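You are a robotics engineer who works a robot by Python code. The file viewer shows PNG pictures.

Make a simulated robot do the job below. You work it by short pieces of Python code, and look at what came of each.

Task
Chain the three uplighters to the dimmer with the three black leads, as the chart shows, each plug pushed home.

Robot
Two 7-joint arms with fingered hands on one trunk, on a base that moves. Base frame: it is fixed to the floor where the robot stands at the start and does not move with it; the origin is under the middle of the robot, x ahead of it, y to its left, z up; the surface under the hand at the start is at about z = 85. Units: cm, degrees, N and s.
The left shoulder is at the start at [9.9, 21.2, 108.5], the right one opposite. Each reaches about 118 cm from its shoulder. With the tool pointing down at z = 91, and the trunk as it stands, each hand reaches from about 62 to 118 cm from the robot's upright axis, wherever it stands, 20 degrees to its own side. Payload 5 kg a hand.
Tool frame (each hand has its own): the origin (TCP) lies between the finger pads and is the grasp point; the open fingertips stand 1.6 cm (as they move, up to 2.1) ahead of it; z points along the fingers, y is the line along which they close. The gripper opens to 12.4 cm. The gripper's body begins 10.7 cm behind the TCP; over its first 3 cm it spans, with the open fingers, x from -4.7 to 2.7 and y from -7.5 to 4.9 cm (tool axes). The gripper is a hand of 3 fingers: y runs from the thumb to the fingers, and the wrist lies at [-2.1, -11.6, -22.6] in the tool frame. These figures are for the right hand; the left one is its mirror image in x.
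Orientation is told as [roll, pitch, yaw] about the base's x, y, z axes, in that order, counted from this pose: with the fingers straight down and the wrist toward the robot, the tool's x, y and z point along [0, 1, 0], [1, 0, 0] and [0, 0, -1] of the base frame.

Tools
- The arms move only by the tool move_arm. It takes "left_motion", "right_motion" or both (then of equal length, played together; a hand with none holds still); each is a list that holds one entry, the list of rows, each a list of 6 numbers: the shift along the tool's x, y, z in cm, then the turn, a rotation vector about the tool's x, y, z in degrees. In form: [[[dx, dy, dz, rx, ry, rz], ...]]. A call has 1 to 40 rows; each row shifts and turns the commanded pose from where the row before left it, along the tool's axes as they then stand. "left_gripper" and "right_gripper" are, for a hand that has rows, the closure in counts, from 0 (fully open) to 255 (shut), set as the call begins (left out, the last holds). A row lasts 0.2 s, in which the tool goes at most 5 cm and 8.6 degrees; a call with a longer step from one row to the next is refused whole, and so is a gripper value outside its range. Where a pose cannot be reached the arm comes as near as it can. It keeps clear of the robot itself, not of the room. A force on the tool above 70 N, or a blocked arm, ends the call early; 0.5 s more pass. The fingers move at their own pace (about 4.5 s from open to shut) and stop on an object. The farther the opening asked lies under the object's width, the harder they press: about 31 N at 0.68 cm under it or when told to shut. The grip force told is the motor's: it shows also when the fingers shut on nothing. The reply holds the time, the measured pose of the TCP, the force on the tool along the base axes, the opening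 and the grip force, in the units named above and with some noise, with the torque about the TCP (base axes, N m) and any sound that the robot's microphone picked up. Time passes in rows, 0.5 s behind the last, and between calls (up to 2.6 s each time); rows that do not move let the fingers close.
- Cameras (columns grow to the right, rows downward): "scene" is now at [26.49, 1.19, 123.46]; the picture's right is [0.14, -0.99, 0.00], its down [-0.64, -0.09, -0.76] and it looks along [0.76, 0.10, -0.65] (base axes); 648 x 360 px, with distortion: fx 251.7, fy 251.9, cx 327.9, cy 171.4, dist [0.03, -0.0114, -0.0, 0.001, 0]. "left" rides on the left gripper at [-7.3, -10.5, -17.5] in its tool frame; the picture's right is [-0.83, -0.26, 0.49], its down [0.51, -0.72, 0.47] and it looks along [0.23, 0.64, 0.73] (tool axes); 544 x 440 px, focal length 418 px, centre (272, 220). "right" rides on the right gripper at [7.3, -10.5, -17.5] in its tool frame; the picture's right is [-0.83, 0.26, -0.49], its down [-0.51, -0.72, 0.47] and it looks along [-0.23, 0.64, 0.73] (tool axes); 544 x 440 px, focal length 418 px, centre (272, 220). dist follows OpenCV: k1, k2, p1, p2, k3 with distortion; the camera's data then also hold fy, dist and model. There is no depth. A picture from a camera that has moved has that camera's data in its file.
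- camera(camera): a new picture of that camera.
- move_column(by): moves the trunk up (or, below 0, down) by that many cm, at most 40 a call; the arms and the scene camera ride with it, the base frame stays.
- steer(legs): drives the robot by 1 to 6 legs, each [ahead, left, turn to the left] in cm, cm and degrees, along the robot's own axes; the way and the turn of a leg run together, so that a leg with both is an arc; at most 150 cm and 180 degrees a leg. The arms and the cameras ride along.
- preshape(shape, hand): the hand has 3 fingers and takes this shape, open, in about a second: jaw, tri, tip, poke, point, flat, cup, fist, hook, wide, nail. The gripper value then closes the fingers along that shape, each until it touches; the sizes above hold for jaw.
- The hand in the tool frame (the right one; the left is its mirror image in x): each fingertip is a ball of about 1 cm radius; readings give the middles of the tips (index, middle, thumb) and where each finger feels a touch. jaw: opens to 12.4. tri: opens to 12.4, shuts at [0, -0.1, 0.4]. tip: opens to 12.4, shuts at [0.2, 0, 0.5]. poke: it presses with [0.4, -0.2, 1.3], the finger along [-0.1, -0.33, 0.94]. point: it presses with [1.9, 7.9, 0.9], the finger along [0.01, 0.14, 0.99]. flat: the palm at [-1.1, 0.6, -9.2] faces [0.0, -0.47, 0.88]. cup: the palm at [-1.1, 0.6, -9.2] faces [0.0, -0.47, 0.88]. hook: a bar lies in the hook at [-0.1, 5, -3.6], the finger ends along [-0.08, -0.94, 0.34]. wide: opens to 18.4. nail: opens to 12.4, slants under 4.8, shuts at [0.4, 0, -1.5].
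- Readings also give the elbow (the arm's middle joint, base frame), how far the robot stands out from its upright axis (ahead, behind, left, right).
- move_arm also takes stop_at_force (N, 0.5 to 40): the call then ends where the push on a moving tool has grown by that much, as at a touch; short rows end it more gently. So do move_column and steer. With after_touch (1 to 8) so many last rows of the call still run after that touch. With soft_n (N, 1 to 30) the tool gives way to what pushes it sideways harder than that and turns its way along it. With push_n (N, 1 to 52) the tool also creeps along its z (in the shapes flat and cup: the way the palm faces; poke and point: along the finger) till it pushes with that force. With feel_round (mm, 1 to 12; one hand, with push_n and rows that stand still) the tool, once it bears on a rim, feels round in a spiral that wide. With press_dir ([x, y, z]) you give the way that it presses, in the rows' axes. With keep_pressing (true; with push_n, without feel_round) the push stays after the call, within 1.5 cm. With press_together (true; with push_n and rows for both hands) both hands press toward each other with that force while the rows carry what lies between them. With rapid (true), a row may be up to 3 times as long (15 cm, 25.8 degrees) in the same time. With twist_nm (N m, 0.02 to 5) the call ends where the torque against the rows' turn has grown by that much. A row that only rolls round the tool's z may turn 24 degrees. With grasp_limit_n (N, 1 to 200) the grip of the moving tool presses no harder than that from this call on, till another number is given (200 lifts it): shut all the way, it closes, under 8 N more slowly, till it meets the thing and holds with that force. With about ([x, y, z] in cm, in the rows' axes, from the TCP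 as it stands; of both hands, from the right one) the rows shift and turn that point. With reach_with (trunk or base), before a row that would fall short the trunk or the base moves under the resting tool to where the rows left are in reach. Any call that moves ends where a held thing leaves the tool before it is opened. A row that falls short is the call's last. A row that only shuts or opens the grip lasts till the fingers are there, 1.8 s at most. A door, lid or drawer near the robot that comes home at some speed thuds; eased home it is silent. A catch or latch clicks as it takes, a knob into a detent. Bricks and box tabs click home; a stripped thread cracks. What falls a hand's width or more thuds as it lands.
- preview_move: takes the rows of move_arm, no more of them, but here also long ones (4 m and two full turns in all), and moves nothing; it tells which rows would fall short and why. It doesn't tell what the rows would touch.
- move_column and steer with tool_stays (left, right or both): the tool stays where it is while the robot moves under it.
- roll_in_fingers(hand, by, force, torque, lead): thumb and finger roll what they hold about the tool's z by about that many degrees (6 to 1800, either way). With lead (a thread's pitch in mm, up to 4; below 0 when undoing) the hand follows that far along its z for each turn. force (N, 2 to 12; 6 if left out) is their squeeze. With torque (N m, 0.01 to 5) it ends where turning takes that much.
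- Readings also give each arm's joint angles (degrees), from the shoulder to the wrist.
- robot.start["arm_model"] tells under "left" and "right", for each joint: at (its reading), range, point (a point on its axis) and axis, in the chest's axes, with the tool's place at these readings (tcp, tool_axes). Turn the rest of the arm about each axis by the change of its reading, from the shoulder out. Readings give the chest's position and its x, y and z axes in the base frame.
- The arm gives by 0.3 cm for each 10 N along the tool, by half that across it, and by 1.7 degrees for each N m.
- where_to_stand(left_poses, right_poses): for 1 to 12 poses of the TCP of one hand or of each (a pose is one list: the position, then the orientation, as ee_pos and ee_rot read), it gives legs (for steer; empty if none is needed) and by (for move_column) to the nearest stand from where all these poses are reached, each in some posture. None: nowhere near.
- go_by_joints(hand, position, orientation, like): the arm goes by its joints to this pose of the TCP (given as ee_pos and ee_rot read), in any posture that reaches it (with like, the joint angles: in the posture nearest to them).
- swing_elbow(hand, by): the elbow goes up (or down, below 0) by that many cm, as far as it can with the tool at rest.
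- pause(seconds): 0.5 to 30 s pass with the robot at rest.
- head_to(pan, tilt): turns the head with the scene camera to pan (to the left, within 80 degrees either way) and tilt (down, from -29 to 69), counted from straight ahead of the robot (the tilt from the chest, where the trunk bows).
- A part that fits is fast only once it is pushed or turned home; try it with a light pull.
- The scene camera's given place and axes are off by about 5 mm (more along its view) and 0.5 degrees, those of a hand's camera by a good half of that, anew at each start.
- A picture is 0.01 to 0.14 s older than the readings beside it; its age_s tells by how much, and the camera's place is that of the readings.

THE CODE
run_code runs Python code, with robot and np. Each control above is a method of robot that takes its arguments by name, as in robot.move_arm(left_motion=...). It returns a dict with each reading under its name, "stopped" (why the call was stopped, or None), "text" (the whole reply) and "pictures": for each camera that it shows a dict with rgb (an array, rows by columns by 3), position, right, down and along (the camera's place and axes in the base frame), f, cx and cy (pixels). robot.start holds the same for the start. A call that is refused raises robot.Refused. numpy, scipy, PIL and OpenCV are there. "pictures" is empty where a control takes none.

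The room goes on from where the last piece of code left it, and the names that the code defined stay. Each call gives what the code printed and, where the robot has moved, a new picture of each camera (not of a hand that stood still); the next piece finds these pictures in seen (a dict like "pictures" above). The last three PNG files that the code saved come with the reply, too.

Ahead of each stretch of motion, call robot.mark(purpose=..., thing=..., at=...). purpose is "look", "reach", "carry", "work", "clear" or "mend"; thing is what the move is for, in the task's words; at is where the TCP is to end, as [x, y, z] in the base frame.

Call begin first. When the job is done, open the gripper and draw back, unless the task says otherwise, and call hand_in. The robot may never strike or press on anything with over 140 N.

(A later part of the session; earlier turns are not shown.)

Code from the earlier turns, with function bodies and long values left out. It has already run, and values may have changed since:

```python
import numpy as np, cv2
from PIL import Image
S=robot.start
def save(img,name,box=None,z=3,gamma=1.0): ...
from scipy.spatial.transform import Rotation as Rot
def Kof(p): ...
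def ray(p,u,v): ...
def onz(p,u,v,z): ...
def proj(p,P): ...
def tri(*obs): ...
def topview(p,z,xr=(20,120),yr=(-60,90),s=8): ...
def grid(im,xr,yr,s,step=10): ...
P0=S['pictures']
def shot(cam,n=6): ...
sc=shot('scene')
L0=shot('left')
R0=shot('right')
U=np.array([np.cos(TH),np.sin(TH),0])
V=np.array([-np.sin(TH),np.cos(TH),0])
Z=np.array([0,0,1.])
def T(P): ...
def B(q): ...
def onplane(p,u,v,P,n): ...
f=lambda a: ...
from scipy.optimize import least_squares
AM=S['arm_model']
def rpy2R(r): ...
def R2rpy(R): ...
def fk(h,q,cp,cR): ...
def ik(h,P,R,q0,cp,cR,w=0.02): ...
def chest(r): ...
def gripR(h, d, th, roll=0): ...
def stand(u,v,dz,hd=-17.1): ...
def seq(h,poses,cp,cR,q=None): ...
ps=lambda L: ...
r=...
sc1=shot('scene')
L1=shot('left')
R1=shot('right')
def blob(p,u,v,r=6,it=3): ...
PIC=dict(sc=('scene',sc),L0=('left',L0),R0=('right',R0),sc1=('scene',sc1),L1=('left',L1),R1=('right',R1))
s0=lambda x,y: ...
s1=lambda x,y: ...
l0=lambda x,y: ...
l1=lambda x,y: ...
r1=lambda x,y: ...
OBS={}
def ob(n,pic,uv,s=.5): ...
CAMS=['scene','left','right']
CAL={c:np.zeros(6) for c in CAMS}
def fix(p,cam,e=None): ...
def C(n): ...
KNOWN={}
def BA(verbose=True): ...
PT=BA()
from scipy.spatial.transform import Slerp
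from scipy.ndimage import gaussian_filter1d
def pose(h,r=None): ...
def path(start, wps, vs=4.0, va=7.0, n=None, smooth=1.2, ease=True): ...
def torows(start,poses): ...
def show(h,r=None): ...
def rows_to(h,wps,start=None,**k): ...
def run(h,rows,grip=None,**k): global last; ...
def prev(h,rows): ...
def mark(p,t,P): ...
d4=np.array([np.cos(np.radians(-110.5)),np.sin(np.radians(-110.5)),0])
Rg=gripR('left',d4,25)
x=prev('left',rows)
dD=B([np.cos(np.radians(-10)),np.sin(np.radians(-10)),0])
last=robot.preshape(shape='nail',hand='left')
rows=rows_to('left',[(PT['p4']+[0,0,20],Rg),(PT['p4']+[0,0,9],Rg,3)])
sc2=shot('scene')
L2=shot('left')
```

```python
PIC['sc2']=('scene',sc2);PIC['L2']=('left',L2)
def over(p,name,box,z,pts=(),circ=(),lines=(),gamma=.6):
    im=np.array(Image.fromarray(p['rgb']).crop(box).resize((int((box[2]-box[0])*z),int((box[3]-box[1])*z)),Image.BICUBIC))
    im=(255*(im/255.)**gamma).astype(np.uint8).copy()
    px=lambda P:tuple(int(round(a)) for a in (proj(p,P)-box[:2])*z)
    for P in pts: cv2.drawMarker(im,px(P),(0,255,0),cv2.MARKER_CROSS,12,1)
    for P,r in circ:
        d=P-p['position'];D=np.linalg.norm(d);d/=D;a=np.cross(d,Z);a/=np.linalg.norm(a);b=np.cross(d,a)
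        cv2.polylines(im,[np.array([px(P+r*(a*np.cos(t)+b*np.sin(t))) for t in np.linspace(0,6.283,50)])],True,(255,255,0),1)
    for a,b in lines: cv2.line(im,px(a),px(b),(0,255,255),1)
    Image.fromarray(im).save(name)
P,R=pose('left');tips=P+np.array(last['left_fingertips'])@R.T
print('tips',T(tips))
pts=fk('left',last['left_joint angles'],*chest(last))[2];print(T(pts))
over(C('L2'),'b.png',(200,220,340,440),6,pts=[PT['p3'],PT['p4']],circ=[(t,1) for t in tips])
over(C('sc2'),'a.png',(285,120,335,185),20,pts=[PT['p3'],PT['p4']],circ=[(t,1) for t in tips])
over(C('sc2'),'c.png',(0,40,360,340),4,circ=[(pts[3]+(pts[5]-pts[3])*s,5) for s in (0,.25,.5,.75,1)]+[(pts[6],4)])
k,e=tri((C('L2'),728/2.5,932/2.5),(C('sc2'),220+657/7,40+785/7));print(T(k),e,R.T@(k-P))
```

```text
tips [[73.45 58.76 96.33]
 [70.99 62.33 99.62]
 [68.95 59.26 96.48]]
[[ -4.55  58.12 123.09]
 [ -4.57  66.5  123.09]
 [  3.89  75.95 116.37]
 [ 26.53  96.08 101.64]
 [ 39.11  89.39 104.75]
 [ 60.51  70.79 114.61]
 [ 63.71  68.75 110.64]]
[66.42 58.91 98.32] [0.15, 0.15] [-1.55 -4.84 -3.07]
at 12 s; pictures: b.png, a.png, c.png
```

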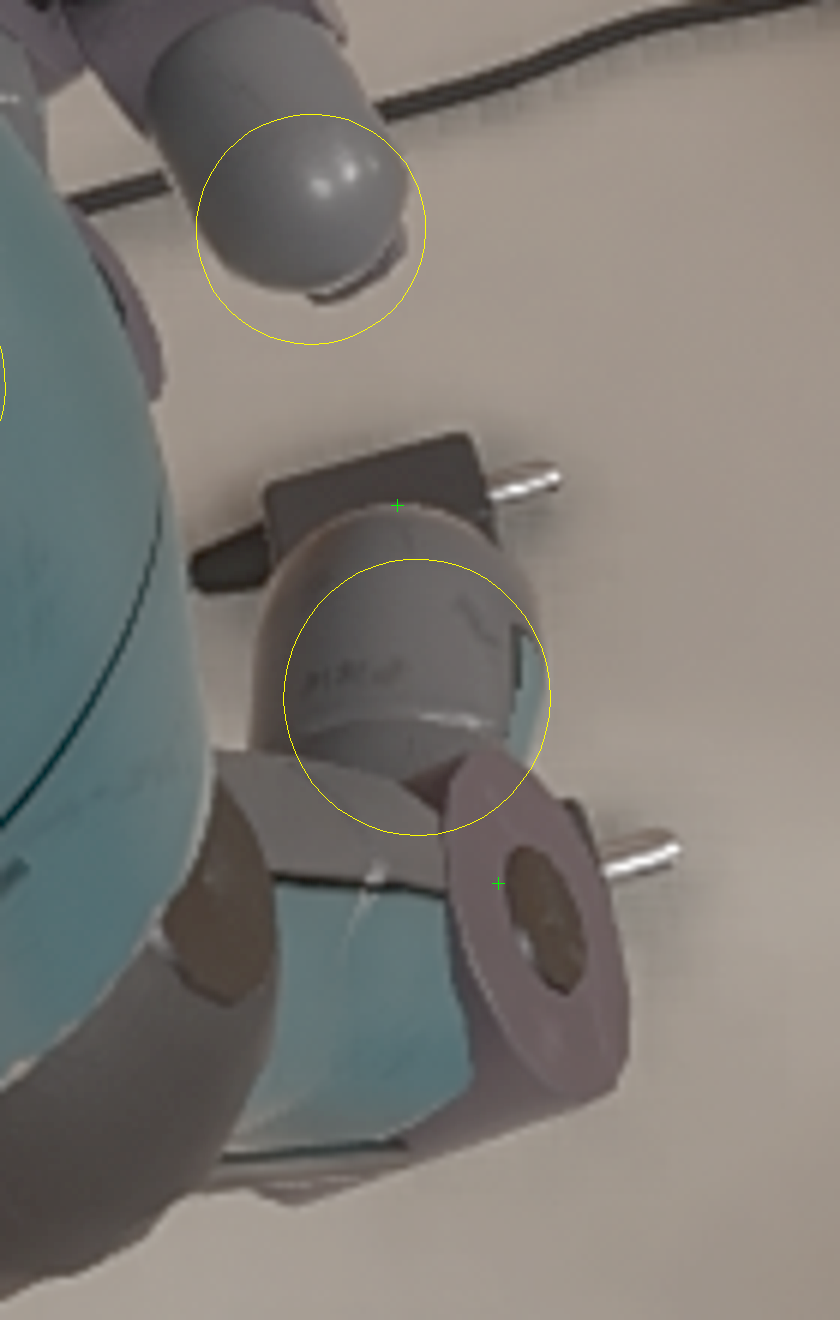

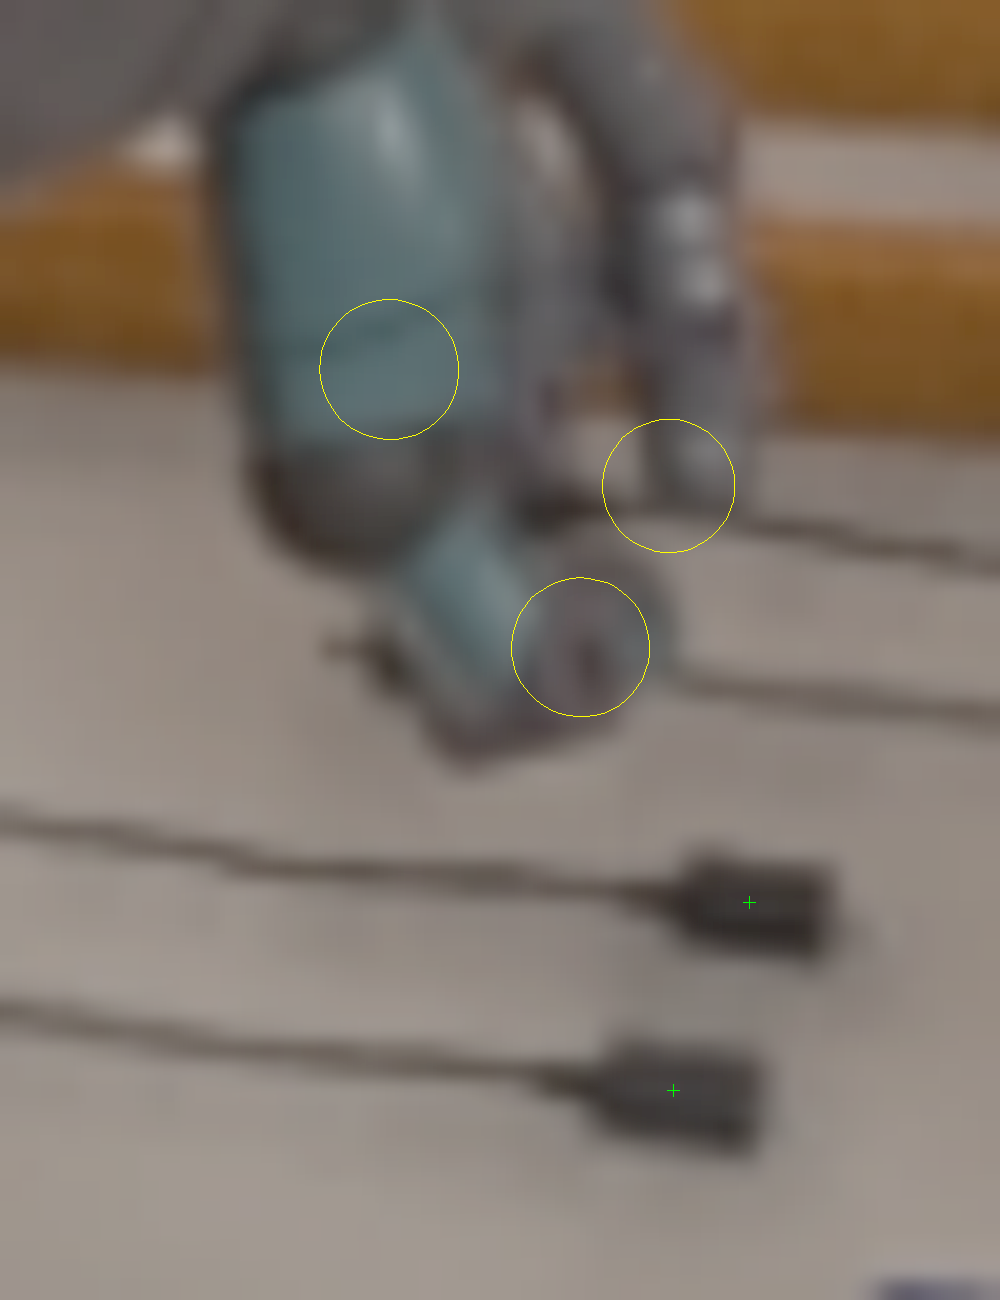

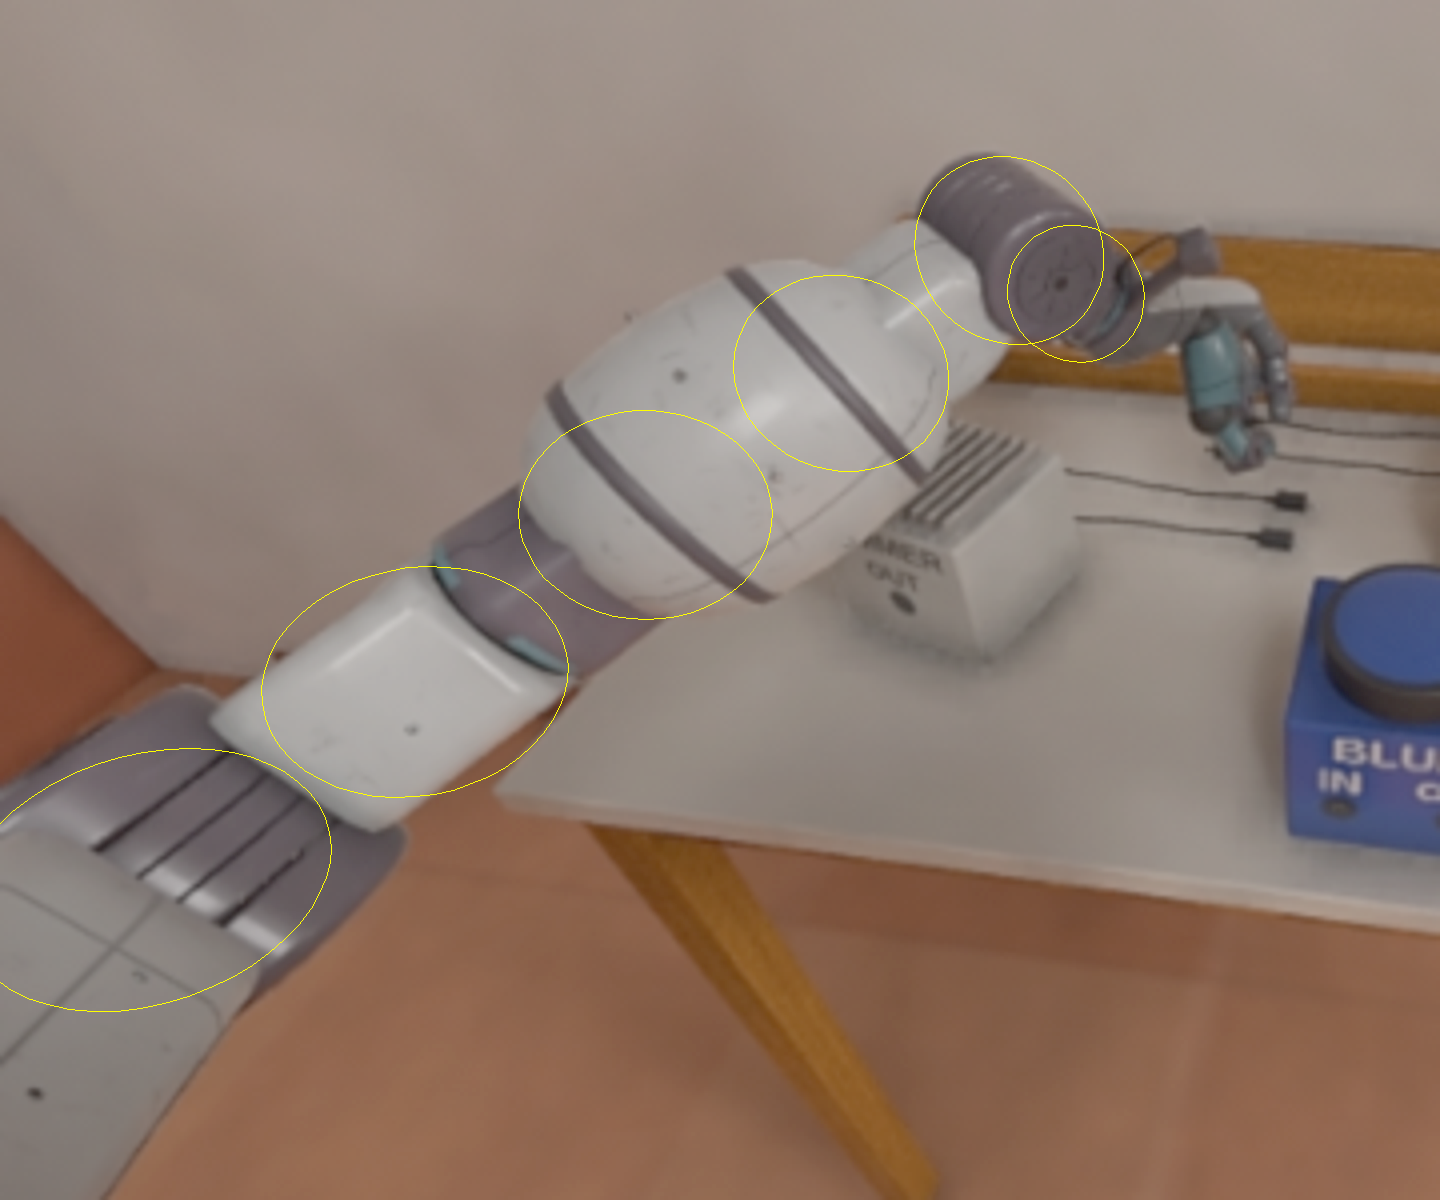

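```python
l2=lambda x,y:(200+x/6,220+y/6)
KNOWN['i2']=tips[0];KNOWN['t2']=tips[2]
ob('i2','L2',l2(299,184),.8);ob('t2','L2',l2(399,649),1.);ob('i2','sc2',(285+700/20,120+457/20),.6)
ob('p3','sc2',(285+755/20,120+907/20));ob('p4','sc2',(285+682/20,120+1097/20))
ob('p3tip','L2',l2(563,475));ob('p4tip','L2',l2(682,845));ob('p3tip','L0',(335+94.5,130+58.2));ob('p4tip','L0',(335+98.8,130+88.2))
ob('p3c','L2',l2(470,431));ob('p3c','L0',(335+85.3,130+54.2));ob('p3d','L2',l2(262,485));ob('p3d','L0',(335+66.7,130+58.8))
ob('sign','L2',(860/2.5,98/2.5),.6);ob('sign','sc1',s1(906,132),.6);ob('sign','sc',s0(1043,263),.6);ob('sign','R0',(135/2.5,33/2.5),.6)
PT=BA(False)
for n in ['Yin','Yout','Bin','Bout','Rin','Dout','p1','p2','p3','p4','p3tip','p4tip','p3c','p3d','dFR','railR','cTL','sign']: print(n,T(PT[n]),{k:(proj(C(k),PT[n])-o[:2]).round(1).tolist() for k,o in OBS[n].items()})
for n in KNOWN: print(n,{k:(proj(C(k),KNOWN[n])-o[:2]).round(1).tolist() for k,o in OBS[n].items()})
ZT=PT['p4'][2]-.55
a=onz(C('L1'),*l1(703,1066),ZT);b=onz(C('L1'),*l1(1073,1007),ZT);n=np.cross(a-b,Z);n/=np.linalg.norm(n)
print('dimmer',T(a),T(b),np.degrees(np.arctan2(T(n)[1],T(n)[0])),T(onplane(C('L1'),*l1(1058,910),a,n)),T(onplane(C('L1'),*l1(632,988),a,n)))
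zt=onplane(C('L1'),*l1(1058,910),a,n)[2]
print([T(onz(C('L1'),*l1(*q),ZT+11)) for q in [(559,675),(938,583),(1058,910),(632,988)]])
print('wall',T(onz(C('L1'),*l1(135,1060),0)),T(onz(C('L1'),*l1(258,985),0)))
```

```text
{'scene': array([-0.09, -0.13,  0.43, -0.08, -0.52, -0.32]), 'left': array([ 0.11,  0.34,  0.05, -0.18, -0.03, -0.08]), 'right': array([-0.01, -0.06,  0.12, -0.06,  0.22,  0.31])} rms 0.528552421130098
Yin [66.99 41.36 88.8 ] {'sc': [-0.0, 0.0], 'sc1': [0.0, -0.0]}
Yout [67.36 35.03 88.5 ] {'sc': [-0.2, 0.1], 'sc1': [-1.2, -0.3], 'R1': [0.2, 0.1]}
Bin [44.52 50.24 89.02] {'sc': [0.0, -0.1], 'sc1': [-0.0, 0.2]}
Bout [44.55 43.63 89.01] {'sc': [0.0, -0.1], 'sc1': [-0.0, 0.1]}
Rin [45.51 15.43 88.83] {'sc': [0.0, -0.0], 'sc1': [-0.0, 0.0]}
Dout [56.91 82.93 88.58] {'sc1': [-0.1, 0.1], 'L1': [0.0, -0.1]}
p1 [87.55 65.24 85.34] {'sc': [0.3, 0.2], 'sc1': [0.0, 0.1], 'L1': [0.3, -0.0], 'L0': [-0.7, -0.0]}
p2 [82.52 65.14 85.34] {'sc': [0.6, 0.1], 'sc1': [-0.1, 0.2], 'L1': [0.3, -0.2], 'L0': [-0.7, 0.1]}
p3 [76.01 58.39 85.53] {'sc': [0.2, -0.2], 'sc1': [0.0, 0.0], 'L0': [-0.0, 0.1], 'sc2': [-0.1, -0.1]}
p4 [71.   58.78 85.58] {'sc': [0.2, -0.0], 'sc1': [-0.2, -0.1], 'L0': [0.1, 0.1], 'sc2': [-0.2, -0.2]}
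p3tip [76.   56.03 85.22] {'L2': [0.0, -0.1], 'L0': [-0.0, 0.2]}
p4tip [70.93 56.46 85.37] {'L2': [0.0, -0.0], 'L0': [-0.0, 0.0]}
p3c [76.55 57.03 86.07] {'L2': [0.0, -0.1], 'L0': [-0.0, 0.1]}
p3d [76.98 59.72 85.76] {'L2': [-0.0, 0.0], 'L0': [0.0, -0.0]}
dFR [55.32 76.78 85.04] {'L0': [-0.3, -0.0], 'L1': [0.1, -0.2], 'sc': [-0.1, 0.5]}
railR [91.4  12.3  85.78] {'R0': [0.1, -0.2], 'R1': [-0.1, 0.5]}
cTL [ 77.05  23.47 105.99] {'sc': [1.2, 0.2], 'sc1': [0.1, -0.7], 'R1': [-0.3, -0.0]}
sign [103.55  39.21  89.31] {'L2': [0.3, 0.2], 'sc1': [-0.4, 0.0], 'sc': [-0.2, 0.6], 'R0': [0.3, -0.5]}
i2 {'L2': [-0.3, 0.1], 'sc2': [-0.4, -0.3]}
t2 {'L2': [0.4, 0.1]}
dimmer [58.48 88.81 85.03] [55.3  76.81 85.03] -14.830083250528537 [55.3  76.82 97.06] [58.46 88.74 96.93]
[array([69.73, 85.86, 96.03]), array([66.3 , 73.64, 96.03]), array([55.56, 76.69, 96.03]), array([58.74, 88.82, 96.03])]
wall [102.1  143.55  -0.  ] [103.31 128.93   0.  ]
at 12 s; pictures: none, as the robot has not moved
```

```python
ZT=85.0
def rz(a): return Rot.from_euler('z',a,degrees=True).as_matrix()
# boxes in table frame: centre, half sizes, rotation
BOX=dict(table=([73,40,83.5],[32,62.5,1.5],np.eye(3)),dimmer=([62.6,81.3,91.5],[6,6.4,6.5],rz(-15)),
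 yellow=([72.9,38.1,90.6],[5.9,6.4,5.6],np.eye(3)),blue=([50.4,46.9,90.6],[5.9,6.4,5.6],np.eye(3)),red=([51.4,12.1,90.6],[5.9,6.4,5.6],np.eye(3)),
 yring=([72.9,38.1,97.7],[5.2,5.2,1.8],np.eye(3)),bring=([50.4,46.9,97.7],[5.2,5.2,1.8],np.eye(3)),rring=([51.4,12.1,97.7],[5.2,5.2,1.8],np.eye(3)),
 chart=([69.5,8.7,95.8],[.3,15.2,12.5],rz(-5.3)@Rot.from_euler('y',30,degrees=True).as_matrix()),chartb=([75.5,8.2,95.7],[.8,15.2,10.7],rz(-5.3)),
 rail=([92,54,86.8],[.9,42,1.8],np.eye(3)),board=([103.6,40,91],[.8,62.5,6],np.eye(3)),wall=([114.4,40,120],[10,200,120],np.eye(3)))
HS=np.array([[1.2,4.0,-3.6,1.2],[1.6,4.6,-6.2,1.3],[1.5,2.8,-10,1.8],[-1.6,3,-10,1.9],[-1.5,3.6,-5.5,1.4],[.2,-4.9,-3.2,1.5],[0,-5.8,-7.2,1.8],[0,-4.3,-10,2.3],[-1,0,-12.5,3.6],[-1.5,-4,-14.5,3.6],[7.3,-10.8,-18.3,2.2]])
def spheres(h,q,cp,cR):
    P,R,pts=fk(h,q,cp,cR);m=AM[h]
    Rj=np.eye(3);ax=[]
    for i in range(7):
        a=np.array(m['axis'][i]);a/=np.linalg.norm(a);ax.append(cR@Rj@a);Rj=Rj@Rot.from_rotvec(a*np.radians(q[i]-m['at'][i])).as_matrix()
    f=ax[4]*np.sign(ax[4]@(pts[5]-pts[4]));L=(pts[5]-pts[4])@f
    out=[('fore',pts[4]+f*(L-s),r) for s,r in [(4,4),(8,5),(13,7.3),(17,7.6),(21,7.3),(27,5),(33,5),(40,6.5)]]
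    out+=[('elbow',pts[3],7.5)]+[('upper',pts[3]+(pts[2]-pts[3])*s,7) for s in(.3,.6)]
    out+=[('wrist',pts[5]+ax[5]*s,4.2) for s in(-3.3,0,3.3)]+[('w7',pts[6],3.6)]
    mir=np.array([1 if h=='right' else -1,1,1])
    out+=[('hand%d'%i,P+R@(s[:3]*mir),s[3]) for i,s in enumerate(HS)]
    return out
def clear(h,q,cp,cR):
    sp=spheres(h,q,cp,cR);c=T(np.array([s[1] for s in sp]));r=np.array([s[2] for s in sp]);res=[]
    for n,(m,hs,Rb) in BOX.items():
        e=np.abs((c-m)@Rb)-hs;d=np.linalg.norm(np.maximum(e,0),axis=1)+np.minimum(e.max(1),0)-r
        res+=[(round(float(x),1),s[0],n) for x,s in zip(d,sp)]
    return min(x for x in res if x[1][0]!='h'),min(x for x in res if x[1][0]=='h' and x[2]!='table')
def ikz(h,P,R,q0,cp,cR,ez):
    lo,hi=np.array(AM[h]['range']).T
    def f(q):
        p,r,pts=fk(h,q,cp,cR)
        return np.r_[p-P,Rot.from_matrix(r@R.T).as_rotvec()*57.3*.5,.05*(pts[3][2]-ez)]
    s=least_squares(f,np.clip(q0,lo+.1,hi-.1),bounds=(lo,hi));return s.x,np.linalg.norm(s.fun[:6])
PIN={'left':np.array([-.4,0,-1.5]),'right':np.array([.4,0,-1.5])}
def tcp(h,pinch,R): return np.asarray(pinch)-R@PIN[h]
def scan(h,name,pinch,R,q0,ch=None,zs=(90,100,110,120,130,140)):
    ch=ch or chest(last);P=tcp(h,pinch,R);q,e=ik(h,P,R,np.array(q0,float),*ch);print(name)
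    for ez in zs:
        q,e=ikz(h,P,R,q,*ch,ez);print('  ',T(fk(h,q,*ch)[2][3]).round(),q.round(),round(e,2),clear(h,q,*ch))
sp=spheres('left',last['left_joint angles'],*chest(last))
over(C('sc2'),'c.png',(0,40,360,340),4,circ=[(s[1],s[2]) for s in sp])
dD=B([np.cos(np.radians(-15)),np.sin(np.radians(-15)),0])
q0=last['left_joint angles'];print(clear('left',q0,*chest(last)))
scan('left','pick',PT['p4']+[0,0,.5],gripR('left',d4,20),q0)
scan('left','Dout',PT['Dout']-dD*1.7+[0,0,.5],gripR('left',dD,20),q0)
scan('left','Yin',PT['Yin']-U*1.7+[0,0,.5],gripR('left',U,20),q0)
```

```text
((5.8, 'fore', 'dimmer'), (8.4, 'hand9', 'dimmer'))
pick
   [23. 88. 90.] [ 63.  28. -28.  96.  41. -72.  33.] 0.0 ((-1.3, 'fore', 'dimmer'), (4.7, 'hand9', 'dimmer'))
   [ 25.  96. 100.] [ 77.  41. -53.  96.  50. -59.  48.] 0.0 ((-0.4, 'fore', 'dimmer'), (4.7, 'hand9', 'dimmer'))
   [ 28.  99. 110.] [ 95.  47. -80.  96.  56. -47.  59.] 0.0 ((1.9, 'fore', 'dimmer'), (4.7, 'hand9', 'dimmer'))
   [ 31.  99. 120.] [ 115.   46. -108.   96.   59.  -34.   71.] 0.0 ((3.9, 'w7', 'dimmer'), (4.7, 'hand9', 'dimmer'))
   [ 34.  95. 130.] [ 132.   39. -134.   96.   56.  -21.   90.] 0.0 ((3.9, 'w7', 'dimmer'), (4.7, 'hand9', 'dimmer'))
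   [ 35.  90. 135.] [ 139.   31. -147.   96.   42.  -13.  112.] 0.01 ((3.6, 'wrist', 'dimmer'), (4.8, 'hand9', 'dimmer'))
Dout
   [10. 98. 90.] [  46.   43.  -19.  123.    8. -110.  103.] 0.0 ((7.9, 'w7', 'dimmer'), (0.4, 'hand0', 'dimmer'))
   [ 12. 105. 100.] [  58.   56.  -38.  123.   21. -105.  120.] 0.0 ((7.9, 'w7', 'dimmer'), (0.4, 'hand0', 'dimmer'))
   [ 15. 109. 110.] [ 80.  65. -66. 123.  31. -99. 133.] 0.0 ((7.9, 'w7', 'dimmer'), (0.4, 'hand0', 'dimmer'))
   [ 18. 109. 120.] [ 112.   66. -104.  123.   39.  -91.  145.] 0.0 ((7.9, 'w7', 'dimmer'), (0.4, 'hand0', 'dimmer'))
   [ 21. 106. 130.] [ 138.   59. -136.  123.   45.  -81.  156.] 0.0 ((7.9, 'w7', 'dimmer'), (0.4, 'hand0', 'dimmer'))
   [ 23. 104. 135.] [ 146.   54. -147.  123.   47.  -76.  161.] 0.01 ((7.9, 'w7', 'dimmer'), (0.4, 'hand0', 'dimmer'))
Yin
   [21. 47. 87.] [  58.  -23.  -21.   86.  -55. -114.   98.] 0.01 ((-1.8, 'fore', 'blue'), (0.7, 'hand0', 'yellow'))
   [21. 47. 87.] [  58.  -23.  -21.   86.  -55. -114.   98.] 0.03 ((-1.8, 'fore', 'blue'), (0.7, 'hand0', 'yellow'))
   [21. 47. 87.] [  58.  -23.  -21.   86.  -55. -114.   98.] 0.05 ((-1.8, 'fore', 'blue'), (0.6, 'hand0', 'yellow'))
   [21. 47. 87.] [  59.  -23.  -21.   86.  -55. -114.   98.] 0.07 ((-1.8, 'fore', 'blue'), (0.6, 'hand0', 'yellow'))
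   [21. 47. 87.] [  59.  -23.  -21.   86.  -55. -114.   98.] 0.09 ((-1.8, 'fore', 'blue'), (0.6, 'hand0', 'yellow'))
   [21. 47. 87.] [  59.  -23.  -21.   86.  -55. -114.   98.] 0.11 ((-1.8, 'fore', 'blue'), (0.6, 'hand0', 'yellow'))
at 12 s; pictures: c.png
```

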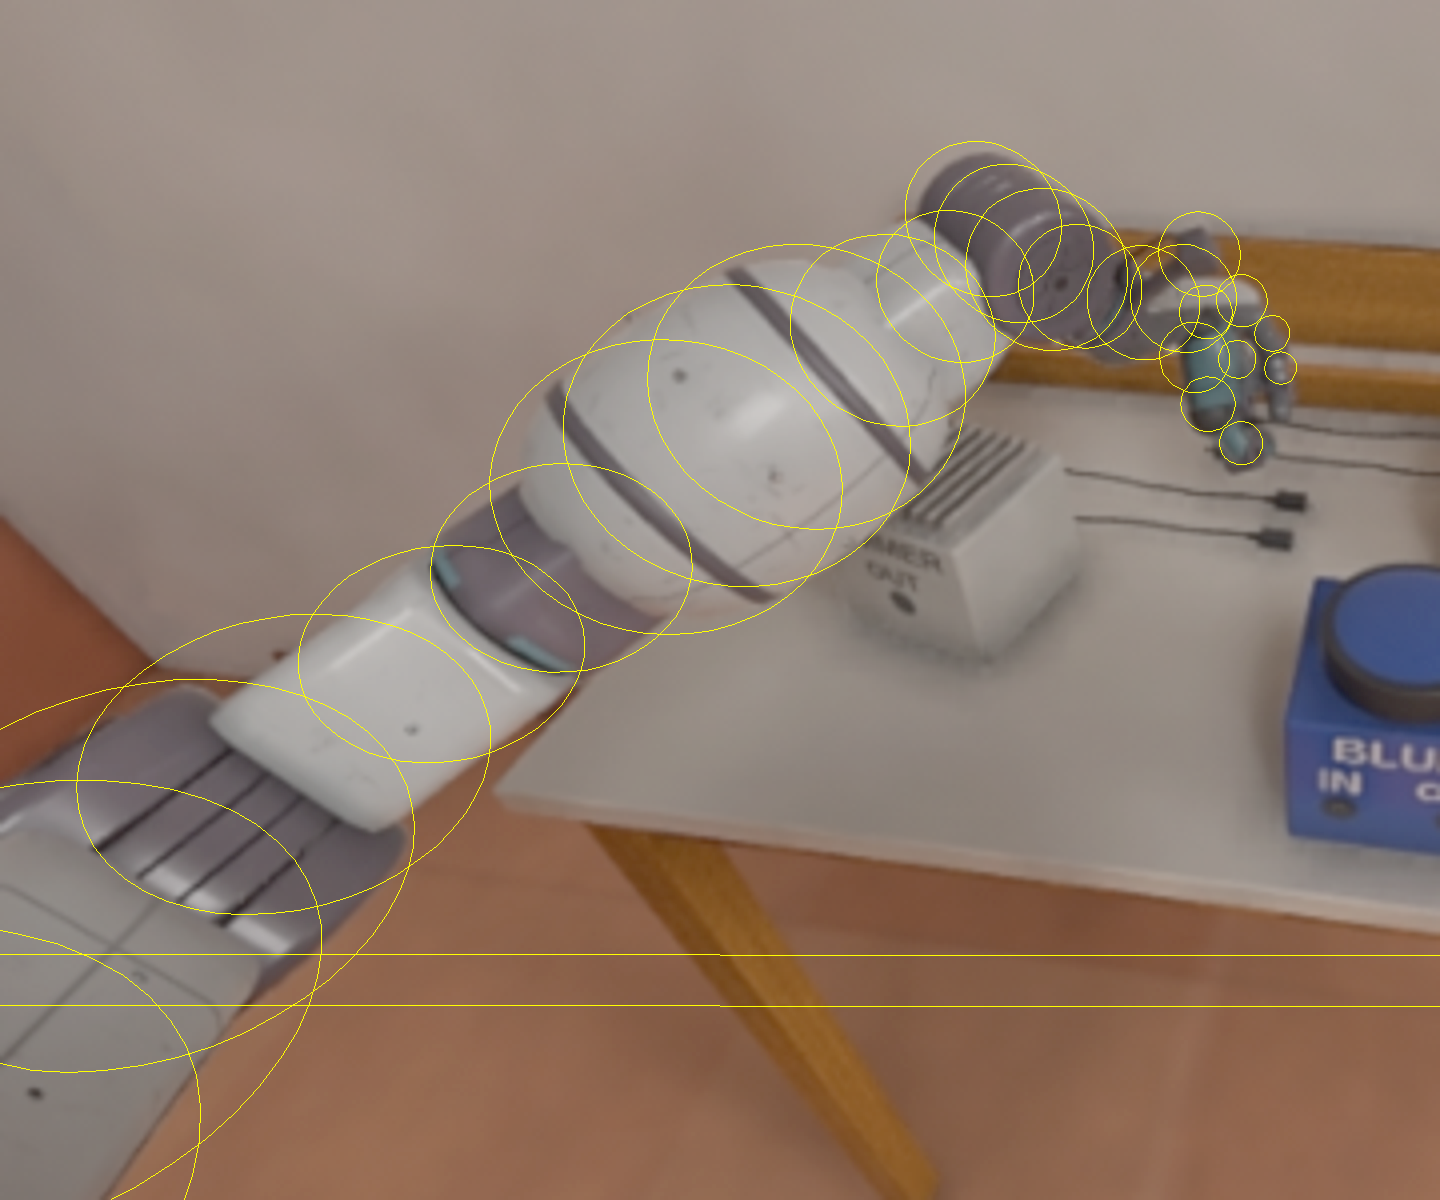

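```python
scan('left','Yin',PT['Yin']-U*1.7+[0,0,.5],gripR('left',U,20),[120,20,-110,86,30,-100,150],zs=(110,120,130,140))
def plugfit(p,cor,zs):
    return [onz(p,*c,z) for c,z in zip(cor,zs)]
a,b=onz(C('L2'),*l2(470,431),ZT+1.1),onz(C('L2'),*l2(262,485),ZT+1.1);print('p3 dir',np.degrees(np.arctan2(*(a-b)[1::-1])))
for n,t,e in [('p1',(113,243),(385,148)),('p2',(150,478),(433,377)),('p3',(945,582),(605,660)),('p4',(988,882),(635,950))]:
    a,b=[onz(C('L0'),335+x[0]/10,130+x[1]/10,ZT+.55) for x in(t,e)];print(n,np.degrees(np.arctan2(*(a-b)[1::-1])),T(a),T(b),np.linalg.norm(a-b))
last=robot.swing_elbow(hand='left',by=22);show('left')
d4=np.array([np.cos(np.radians(-110.)),np.sin(np.radians(-110.)),0])
Rg=gripR('left',d4,21)
g4=PT['p4']-d4*.45;g4[2]=ZT+1.05
if last['left_elbow'][2]>118:
    run('left',rows_to('left',[(tcp('left',g4+[0,0,2.2],Rg),Rg,2)]))
    print(clear('left',last['left_joint angles'],*chest(last)))
    L3=shot('left');sc3=shot('scene');PIC['L3']=('left',L3);PIC['sc3']=('scene',sc3)
    P,R=pose('left');tips=P+np.array(last['left_fingertips'])@R.T;print(T(tips))
    over(C('L3'),'b.png',(200,220,340,400),6,pts=[PT['p3'],PT['p4'],PT['p4tip'],PT['p3tip'],PT['p3c']],circ=[(t,1) for t in tips])
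    over(C('sc3'),'a.png',(285,135,340,195),18,pts=[PT['p3'],PT['p4']],circ=[(t,1) for t in tips])
```

```text
Yin
   [ 42.  72. 114.] [ 108.   10.  -95.   86.   54. -115.  169.] 0.02 ((3.1, 'fore', 'bring'), (0.7, 'hand0', 'yellow'))
   [ 43.  71. 118.] [ 112.   10. -101.   86.   60. -111.  172.] 0.02 ((4.1, 'fore', 'bring'), (0.7, 'hand0', 'yellow'))
   [ 43.  71. 118.] [ 112.   10. -101.   86.   60. -111.  172.] 0.1 ((4.2, 'fore', 'bring'), (0.6, 'hand0', 'yellow'))
   [ 43.  71. 118.] [ 113.    9. -102.   86.   61. -111.  172.] 0.19 ((4.3, 'fore', 'bring'), (0.6, 'hand0', 'yellow'))
p3 dir -112.25494424813708
p1 72.50498200346318 [87.3  67.36 85.55] [87.26 62.62 85.55] 4.738737171687155
p2 74.71530870772722 [82.19 67.28 85.55] [82.34 62.54 85.55] 4.74095524778741
p3 -111.60213392203941 [75.8  55.99 85.55] [76.19 60.83 85.55] 4.857282970559201
p4 -111.92295863541099 [70.82 56.44 85.55] [71.22 61.23 85.55] 4.812261201650286
t 14.9 stop None | T [71.24 58.7  95.16] rot [-24.8, -0.1, -20.5] F [-0.55 -0.59  0.2 ] w 2.38 g 0.0 
 tips [[-0.47, 2.19, -1.37], [1.26, -0.48, -5.79], [-0.32, -2.34, -1.6]] q [121.3, 49.3, -104.5, 98.3, 71.9, -36.7, 64.2] elbow [ 29.01 100.65 123.8 ]
t 16.7 stop None | T [71.17 58.88 86.72] rot [-21.3, 0.0, -20.2] F [ 0.43  0.65 -0.5 ] w 2.38 g 0.1 
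 tips [[-0.47, 2.19, -1.37], [1.26, -0.48, -5.79], [-0.32, -2.34, -1.6]] q [115.4, 47.0, -106.5, 95.9, 61.6, -34.6, 69.4] elbow [ 30.17  99.03 120.98]
  > left joints allow a turn about the tool's z of: [10.0, -150.0]
((4.4, 'w7', 'dimmer'), (4.4, 'hand9', 'dimmer'))
[[73.36 58.82 88.17]
 [70.87 62.18 91.66]
 [68.85 59.29 88.33]]
at 17 s; pictures: scene, left, b.png, a.png
```

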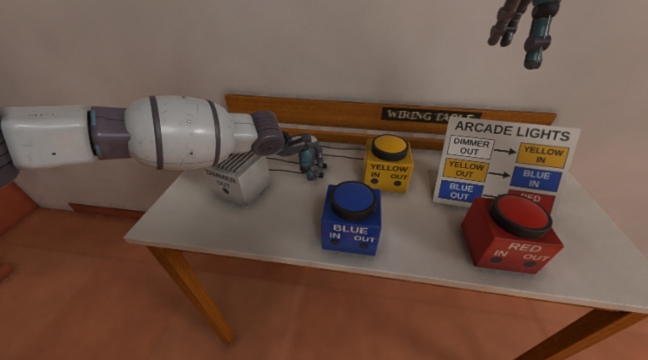

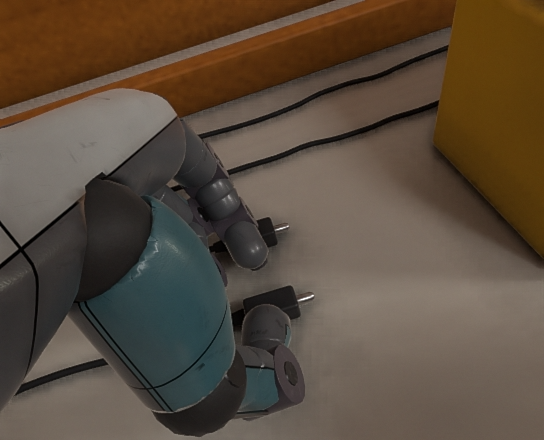

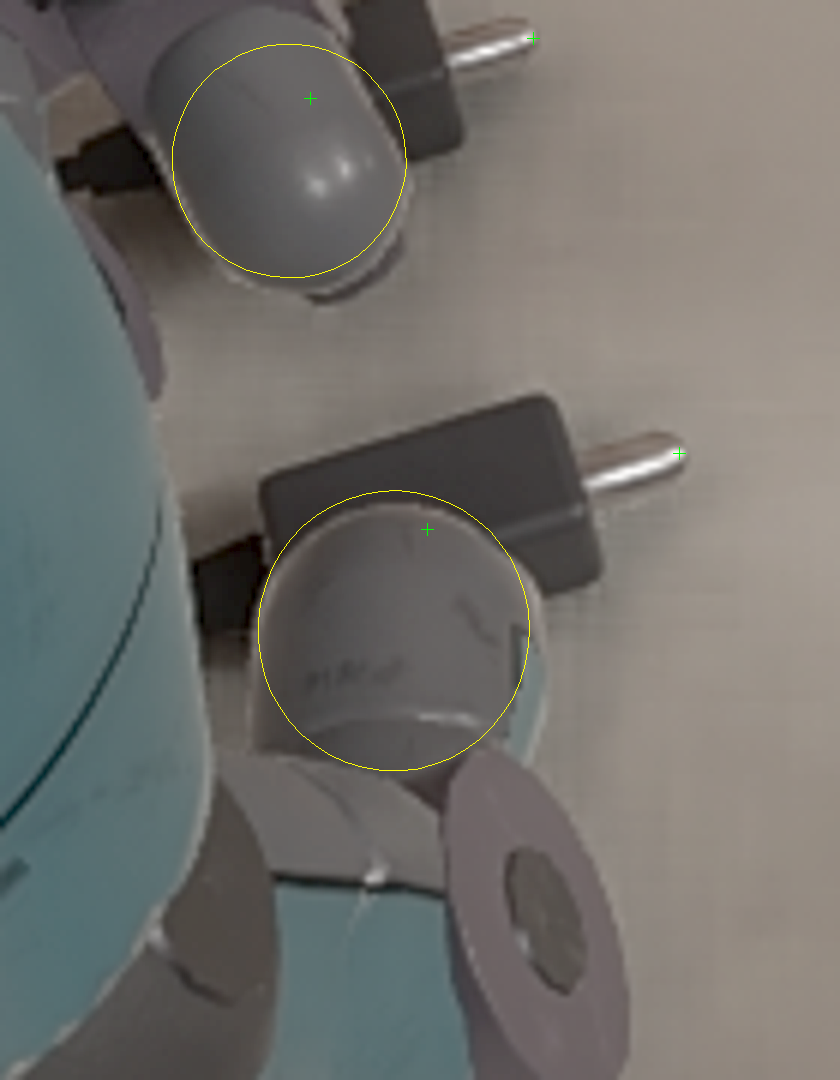

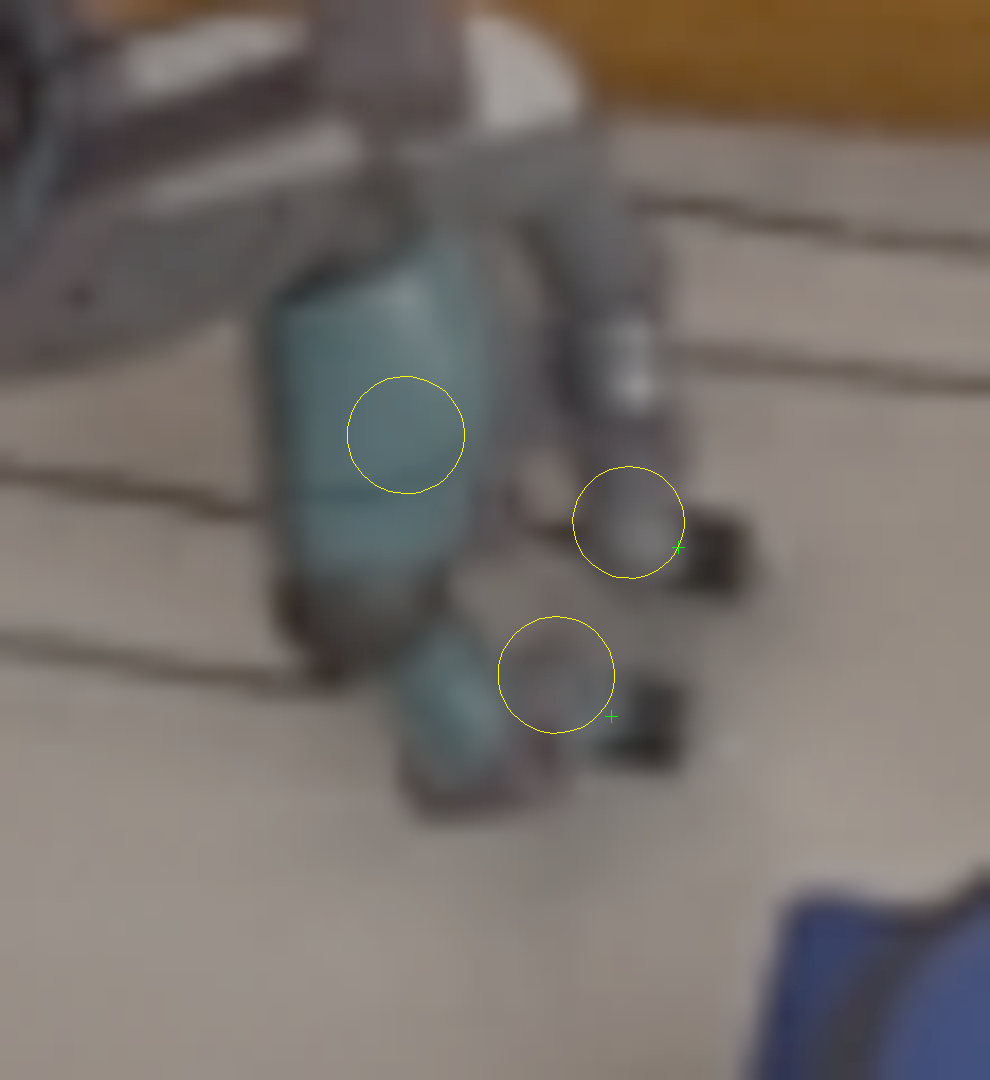

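```python
for i in range(3):
    p=robot.camera(camera='left')['pictures']['left'];print(p['position'],list(p['along']))
def camR(p):
    M=np.stack([p['right'],p['down'],p['along']],1);u,s,vt=np.linalg.svd(M);return u@vt
for h,p,rr in [('left',L0,S),('left',P0['left'],S),('left',L1,r if False else None),('left',L3,last),('right',R0,S),('right',P0['right'],S)]:
    if rr is None: continue
    P,R=pose(h,rr);print(h,R.T@(p['position']-P),np.round(R.T@camR(p),4).T.tolist())
print(last['pictures'].keys())
if 'left' in last['pictures']:
    p=last['pictures']['left'];P,R=pose('left');print(p['position'],R.T@(p['position']-P),np.round(R.T@camR(p),4).T.tolist())
def f(x):
    c=np.r_[x[:2],ZT];d=np.array([np.cos(x[2]),np.sin(x[2]),0]);s=np.cross(Z,d);L,W,H,Lp=x[3:7]
    Ps=[c+d*L/2+s*W/2+Z*H,c-d*L/2+s*W/2+Z*H,c+d*L/2-s*W/2+Z*H,c+d*L/2-s*W/2,c+d*(L/2+Lp)+Z*H/2]
    return (proj(C('L3'),np.array(Ps))-[l2(*a) for a in[(548,390),(256,478),(587,503),(606,578),(688,450)]]).ravel()
s=least_squares(f,np.r_[PT['p4'][:2],np.radians(-111),2.6,1.3,1.1,1.1]);print(T(np.r_[s.x[:2],0]),np.degrees(s.x[2]),s.x[3:],s.fun)
```

```text
[ 75.24  38.52 105.59] [np.float64(0.5837), np.float64(-0.2661), np.float64(-0.7672)]
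[ 75.24  38.52 105.59] [np.float64(0.5837), np.float64(-0.2661), np.float64(-0.7672)]
[ 75.24  38.52 105.59] [np.float64(0.5837), np.float64(-0.2661), np.float64(-0.7672)]
left [ -7.23 -10.55 -17.37] [[-0.8309, -0.2616, 0.4911], [0.5063, -0.7215, 0.4724], [0.2307, 0.6411, 0.7319]]
left [ -7.23 -10.55 -17.37] [[-0.8309, -0.2616, 0.4911], [0.5063, -0.7215, 0.4724], [0.2307, 0.6411, 0.7319]]
left [ -7.33 -10.57 -17.39] [[-0.8297, -0.2614, 0.4933], [0.507, -0.7228, 0.4696], [0.2338, 0.6397, 0.7322]]
right [  7.23 -10.41 -17.68] [[-0.8296, 0.2644, -0.4919], [-0.5085, -0.7217, 0.4696], [-0.2309, 0.6397, 0.7331]]
right [  7.23 -10.41 -17.68] [[-0.8296, 0.2644, -0.4919], [-0.5085, -0.7217, 0.4696], [-0.2309, 0.6397, 0.7331]]
dict_keys([])
[70.91 58.74  0.  ] -111.20275304946652 [2.64 1.15 1.42 1.01] [ 0.2  -0.21  0.04  0.12 -0.02  0.03 -0.22  0.05  0.    0.01]
at 17 s; pictures: none, as the robot has not moved
```

```python
CT={'left':(np.array([-7.28,-10.5,-17.5]),camR(dict(right=[-.8301,-.2625,.4921],down=[.5073,-.722,.4705],along=[.2318,.640,.7324]))),
    'right':(np.array([7.28,-10.5,-17.5]),camR(dict(right=[-.8301,.2625,-.4921],down=[-.5073,-.722,.4705],along=[-.2318,.640,.7324])))}
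def cpose(h,p=None):
    p=p or robot.camera(camera=h)['pictures'][h]
    R=camR(p)@CT[h][1].T;return np.array(p['position'])-R@CT[h][0],R
ft=np.array(last['left_fingertips'])
for n in('L0','L1','L2','L3'):
    P,R=cpose('left',PIC[n][1]);print(n,P,T(P),R2rpy(R))
P,R=cpose('left',L2);t2=P+ft@R.T;KNOWN['i2']=t2[0];KNOWN['t2']=t2[2]
P,R=cpose('left',L3);t3=P+ft@R.T;KNOWN['i3']=t3[0];KNOWN['t3']=t3[2]
ob('i3','L3',l2(299,184),.8);ob('t3','L3',l2(399,649),1.);ob('i3','sc3',(285+632/18,135+525/18),.7)
ob('p4tip','L3',l2(688,450));ob('p3tip','L3',l2(541,33))
PT=BA(False)
for n in ['Yin','Yout','Bin','Bout','Rin','Dout','p1','p2','p3','p4','p3tip','p4tip','p3c','p3d','dFR','railR','cTL','sign']: print(n,T(PT[n]),{k:(proj(C(k),PT[n])-o[:2]).round(1).tolist() for k,o in OBS[n].items()})
for n in KNOWN: print(n,T(KNOWN[n]),{k:(proj(C(k),KNOWN[n])-o[:2]).round(1).tolist() for k,o in OBS[n].items()})
s=least_squares(f,s.x);print(T(np.r_[s.x[:2],0]),np.degrees(s.x[2]),s.x[3:])
```

```text
L0 [ 64.07  45.57 121.07] [ 47.84  62.39 121.07] [-0.09 -0.08 -0.09]
L1 [ 76.35  71.78 136.19] [ 51.87  91.05 136.19] [  0.1    0.08 -16.92]
L2 [85.31 35.18 95.14] [71.2  58.71 95.14] [-24.9   -0.16 -20.43]
L3 [85.24 35.34 86.63] [71.08 58.84 86.63] [-21.21   0.04 -20.13]
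{'scene': array([-0.05, -0.19,  0.47, -0.07, -0.5 , -0.34]), 'left': array([ 0.09,  0.24,  0.07, -0.23,  0.06, -0.19]), 'right': array([ 0.01, -0.07,  0.13, -0.04,  0.27,  0.32])} rms 0.5597825351621233
Yin [67.05 41.3  88.85] {'sc': [0.0, -0.0], 'sc1': [-0.0, 0.0]}
Yout [67.41 34.98 88.55] {'sc': [-0.2, 0.1], 'sc1': [-1.2, -0.3], 'R1': [0.2, 0.1]}
Bin [44.6  50.18 89.05] {'sc': [0.0, -0.1], 'sc1': [-0.0, 0.2]}
Bout [44.62 43.57 89.05] {'sc': [0.0, -0.1], 'sc1': [-0.0, 0.1]}
Rin [45.57 15.39 88.9 ] {'sc': [0.0, -0.0], 'sc1': [-0.0, 0.0]}
Dout [56.91 82.79 88.69] {'sc1': [-0.1, 0.0], 'L1': [0.0, -0.0]}
p1 [87.55 65.14 85.41] {'sc': [0.3, 0.2], 'sc1': [0.1, 0.1], 'L1': [0.3, 0.0], 'L0': [-0.7, -0.1]}
p2 [82.52 65.03 85.42] {'sc': [0.6, 0.1], 'sc1': [-0.0, 0.2], 'L1': [0.3, -0.1], 'L0': [-0.7, 0.0]}
p3 [76.05 58.31 85.58] {'sc': [0.2, -0.2], 'sc1': [0.1, 0.1], 'L0': [-0.0, 0.2], 'sc2': [-0.0, -0.1]}
p4 [71.04 58.7  85.63] {'sc': [0.2, -0.1], 'sc1': [-0.1, -0.1], 'L0': [0.1, 0.1], 'sc2': [-0.1, -0.2]}
p3tip [75.97 55.94 85.4 ] {'L2': [0.7, -0.3], 'L0': [-0.1, 0.2], 'L3': [-0.3, 0.2]}
p4tip [70.93 56.36 85.51] {'L2': [0.7, -0.2], 'L0': [0.0, -0.0], 'L3': [-0.4, 0.2]}
p3c [76.65 56.96 86.02] {'L2': [0.0, -0.1], 'L0': [-0.0, 0.2]}
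p3d [77.08 59.66 85.68] {'L2': [0.0, -0.0], 'L0': [-0.0, 0.1]}
dFR [55.34 76.63 85.11] {'L0': [-0.2, -0.0], 'L1': [0.1, -0.2], 'sc': [-0.2, 0.5]}
railR [91.42 12.26 85.87] {'R0': [0.1, -0.2], 'R1': [-0.1, 0.5]}
cTL [ 77.08  23.43 106.03] {'sc': [1.2, 0.2], 'sc1': [0.1, -0.7], 'R1': [-0.3, -0.0]}
sign [103.61  39.17  89.34] {'L2': [0.3, 0.2], 'sc1': [-0.4, 0.0], 'sc': [-0.2, 0.6], 'R0': [0.3, -0.5]}
i2 [73.39 58.73 96.59] {'L2': [-0.4, -0.5], 'sc2': [-0.7, -0.7]}
t2 [68.88 59.23 96.72] {'L2': [0.6, 0.7]}
i3 [73.27 58.78 88.08] {'L3': [-0.4, -0.5], 'sc3': [-0.4, 0.4]}
t3 [68.76 59.24 88.24] {'L3': [0.6, 0.7]}
[70.99 58.69  0.  ] -111.09429202499294 [2.64 1.15 1.43 1.02]
at 17 s; pictures: none, as the robot has not moved
```

```python
def lin(h,delta,n,R=None):
    R=pose(h)[1] if R is None else R
    return [[*map(float,R.T@np.asarray(delta,float)/n),0,0,0]]*n
def still(n): return [[0,0,0,0,0,0]]*n
def tdir(h,d): return [float(x) for x in pose(h)[1].T@np.asarray(d,float)]
def tipsW(h):
    P,R=cpose(h);return P+np.array(last[h+'_fingertips'])@R.T
rows=lin('left',V*.13-Z*1.5,3)+lin('left',-Z*1.05,7)
run('left',rows,stop_at_force=2.5)
print(T(tipsW('left')))
if last['stopped']:
    run('left',still(9),grip=255,grasp_limit_n=5,push_n=3,press_dir=tdir('left',-Z))
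    tips=tipsW('left');print(T(tips))
    L=fix(shot('left',4),'left')
    over(L,'b.png',(200,220,340,400),6,circ=[(t,1) for t in tips])
```

```text
t 18.1 stop stopped in row 4 (left hand): the force on the tool changed by as much as was asked; the commanded pose now lies on the row's line, as far along as the tool got | T [71.19 58.95 85.44] rot [-21.3, -0.1, -20.2] F [ 0.47 -0.17  1.1 ] w 2.41 g 0.1 
 tips [[-0.47, 2.19, -1.37], [1.26, -0.48, -5.79], [-0.32, -2.34, -1.6]] q [114.1, 46.9, -106.1, 95.5, 60.4, -34.0, 69.7] elbow [ 30.53  98.99 120.14]
  > left_touch: [[0.31, 4.34, -2.11], -, -]
  > left joints allow a turn about the tool's z of: [10.0, -150.0]
  > stopped in row 4 (left hand): the force on the tool changed by as much as was asked; the commanded pose now lies on the row's line, as far along as the tool got
[[73.37 59.07 86.88]
 [70.87 62.42 90.36]
 [68.86 59.54 87.02]]
t 21.5 stop None | T [71.21 58.97 85.4 ] rot [-21.3, 0.0, -20.2] F [1.67 1.04 3.4 ] w 0.67 g 5.1 
 tips [[-0.56, 1.2, -1.41], [1.22, -0.32, -6.84], [-0.28, -1.75, -1.62]] q [114.0, 46.9, -106.0, 95.3, 60.6, -34.0, 69.5] elbow [ 30.19  99.38 120.05]
  > left_mean force: [0.33, -0.14, 3.2]
  > left_touch: [[-0.03, 0.49, -0.65], -, [0.25, -0.86, -0.74]]
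  > right_mean force: [0.07, -0.1, -0.01]
  > left joints allow a turn about the tool's z of: [10.0, -150.0]
[[72.4  59.07 86.91]
 [71.07 62.77 91.32]
 [69.48 59.57 87.  ]]
at 22 s; pictures: scene, left, b.png
```

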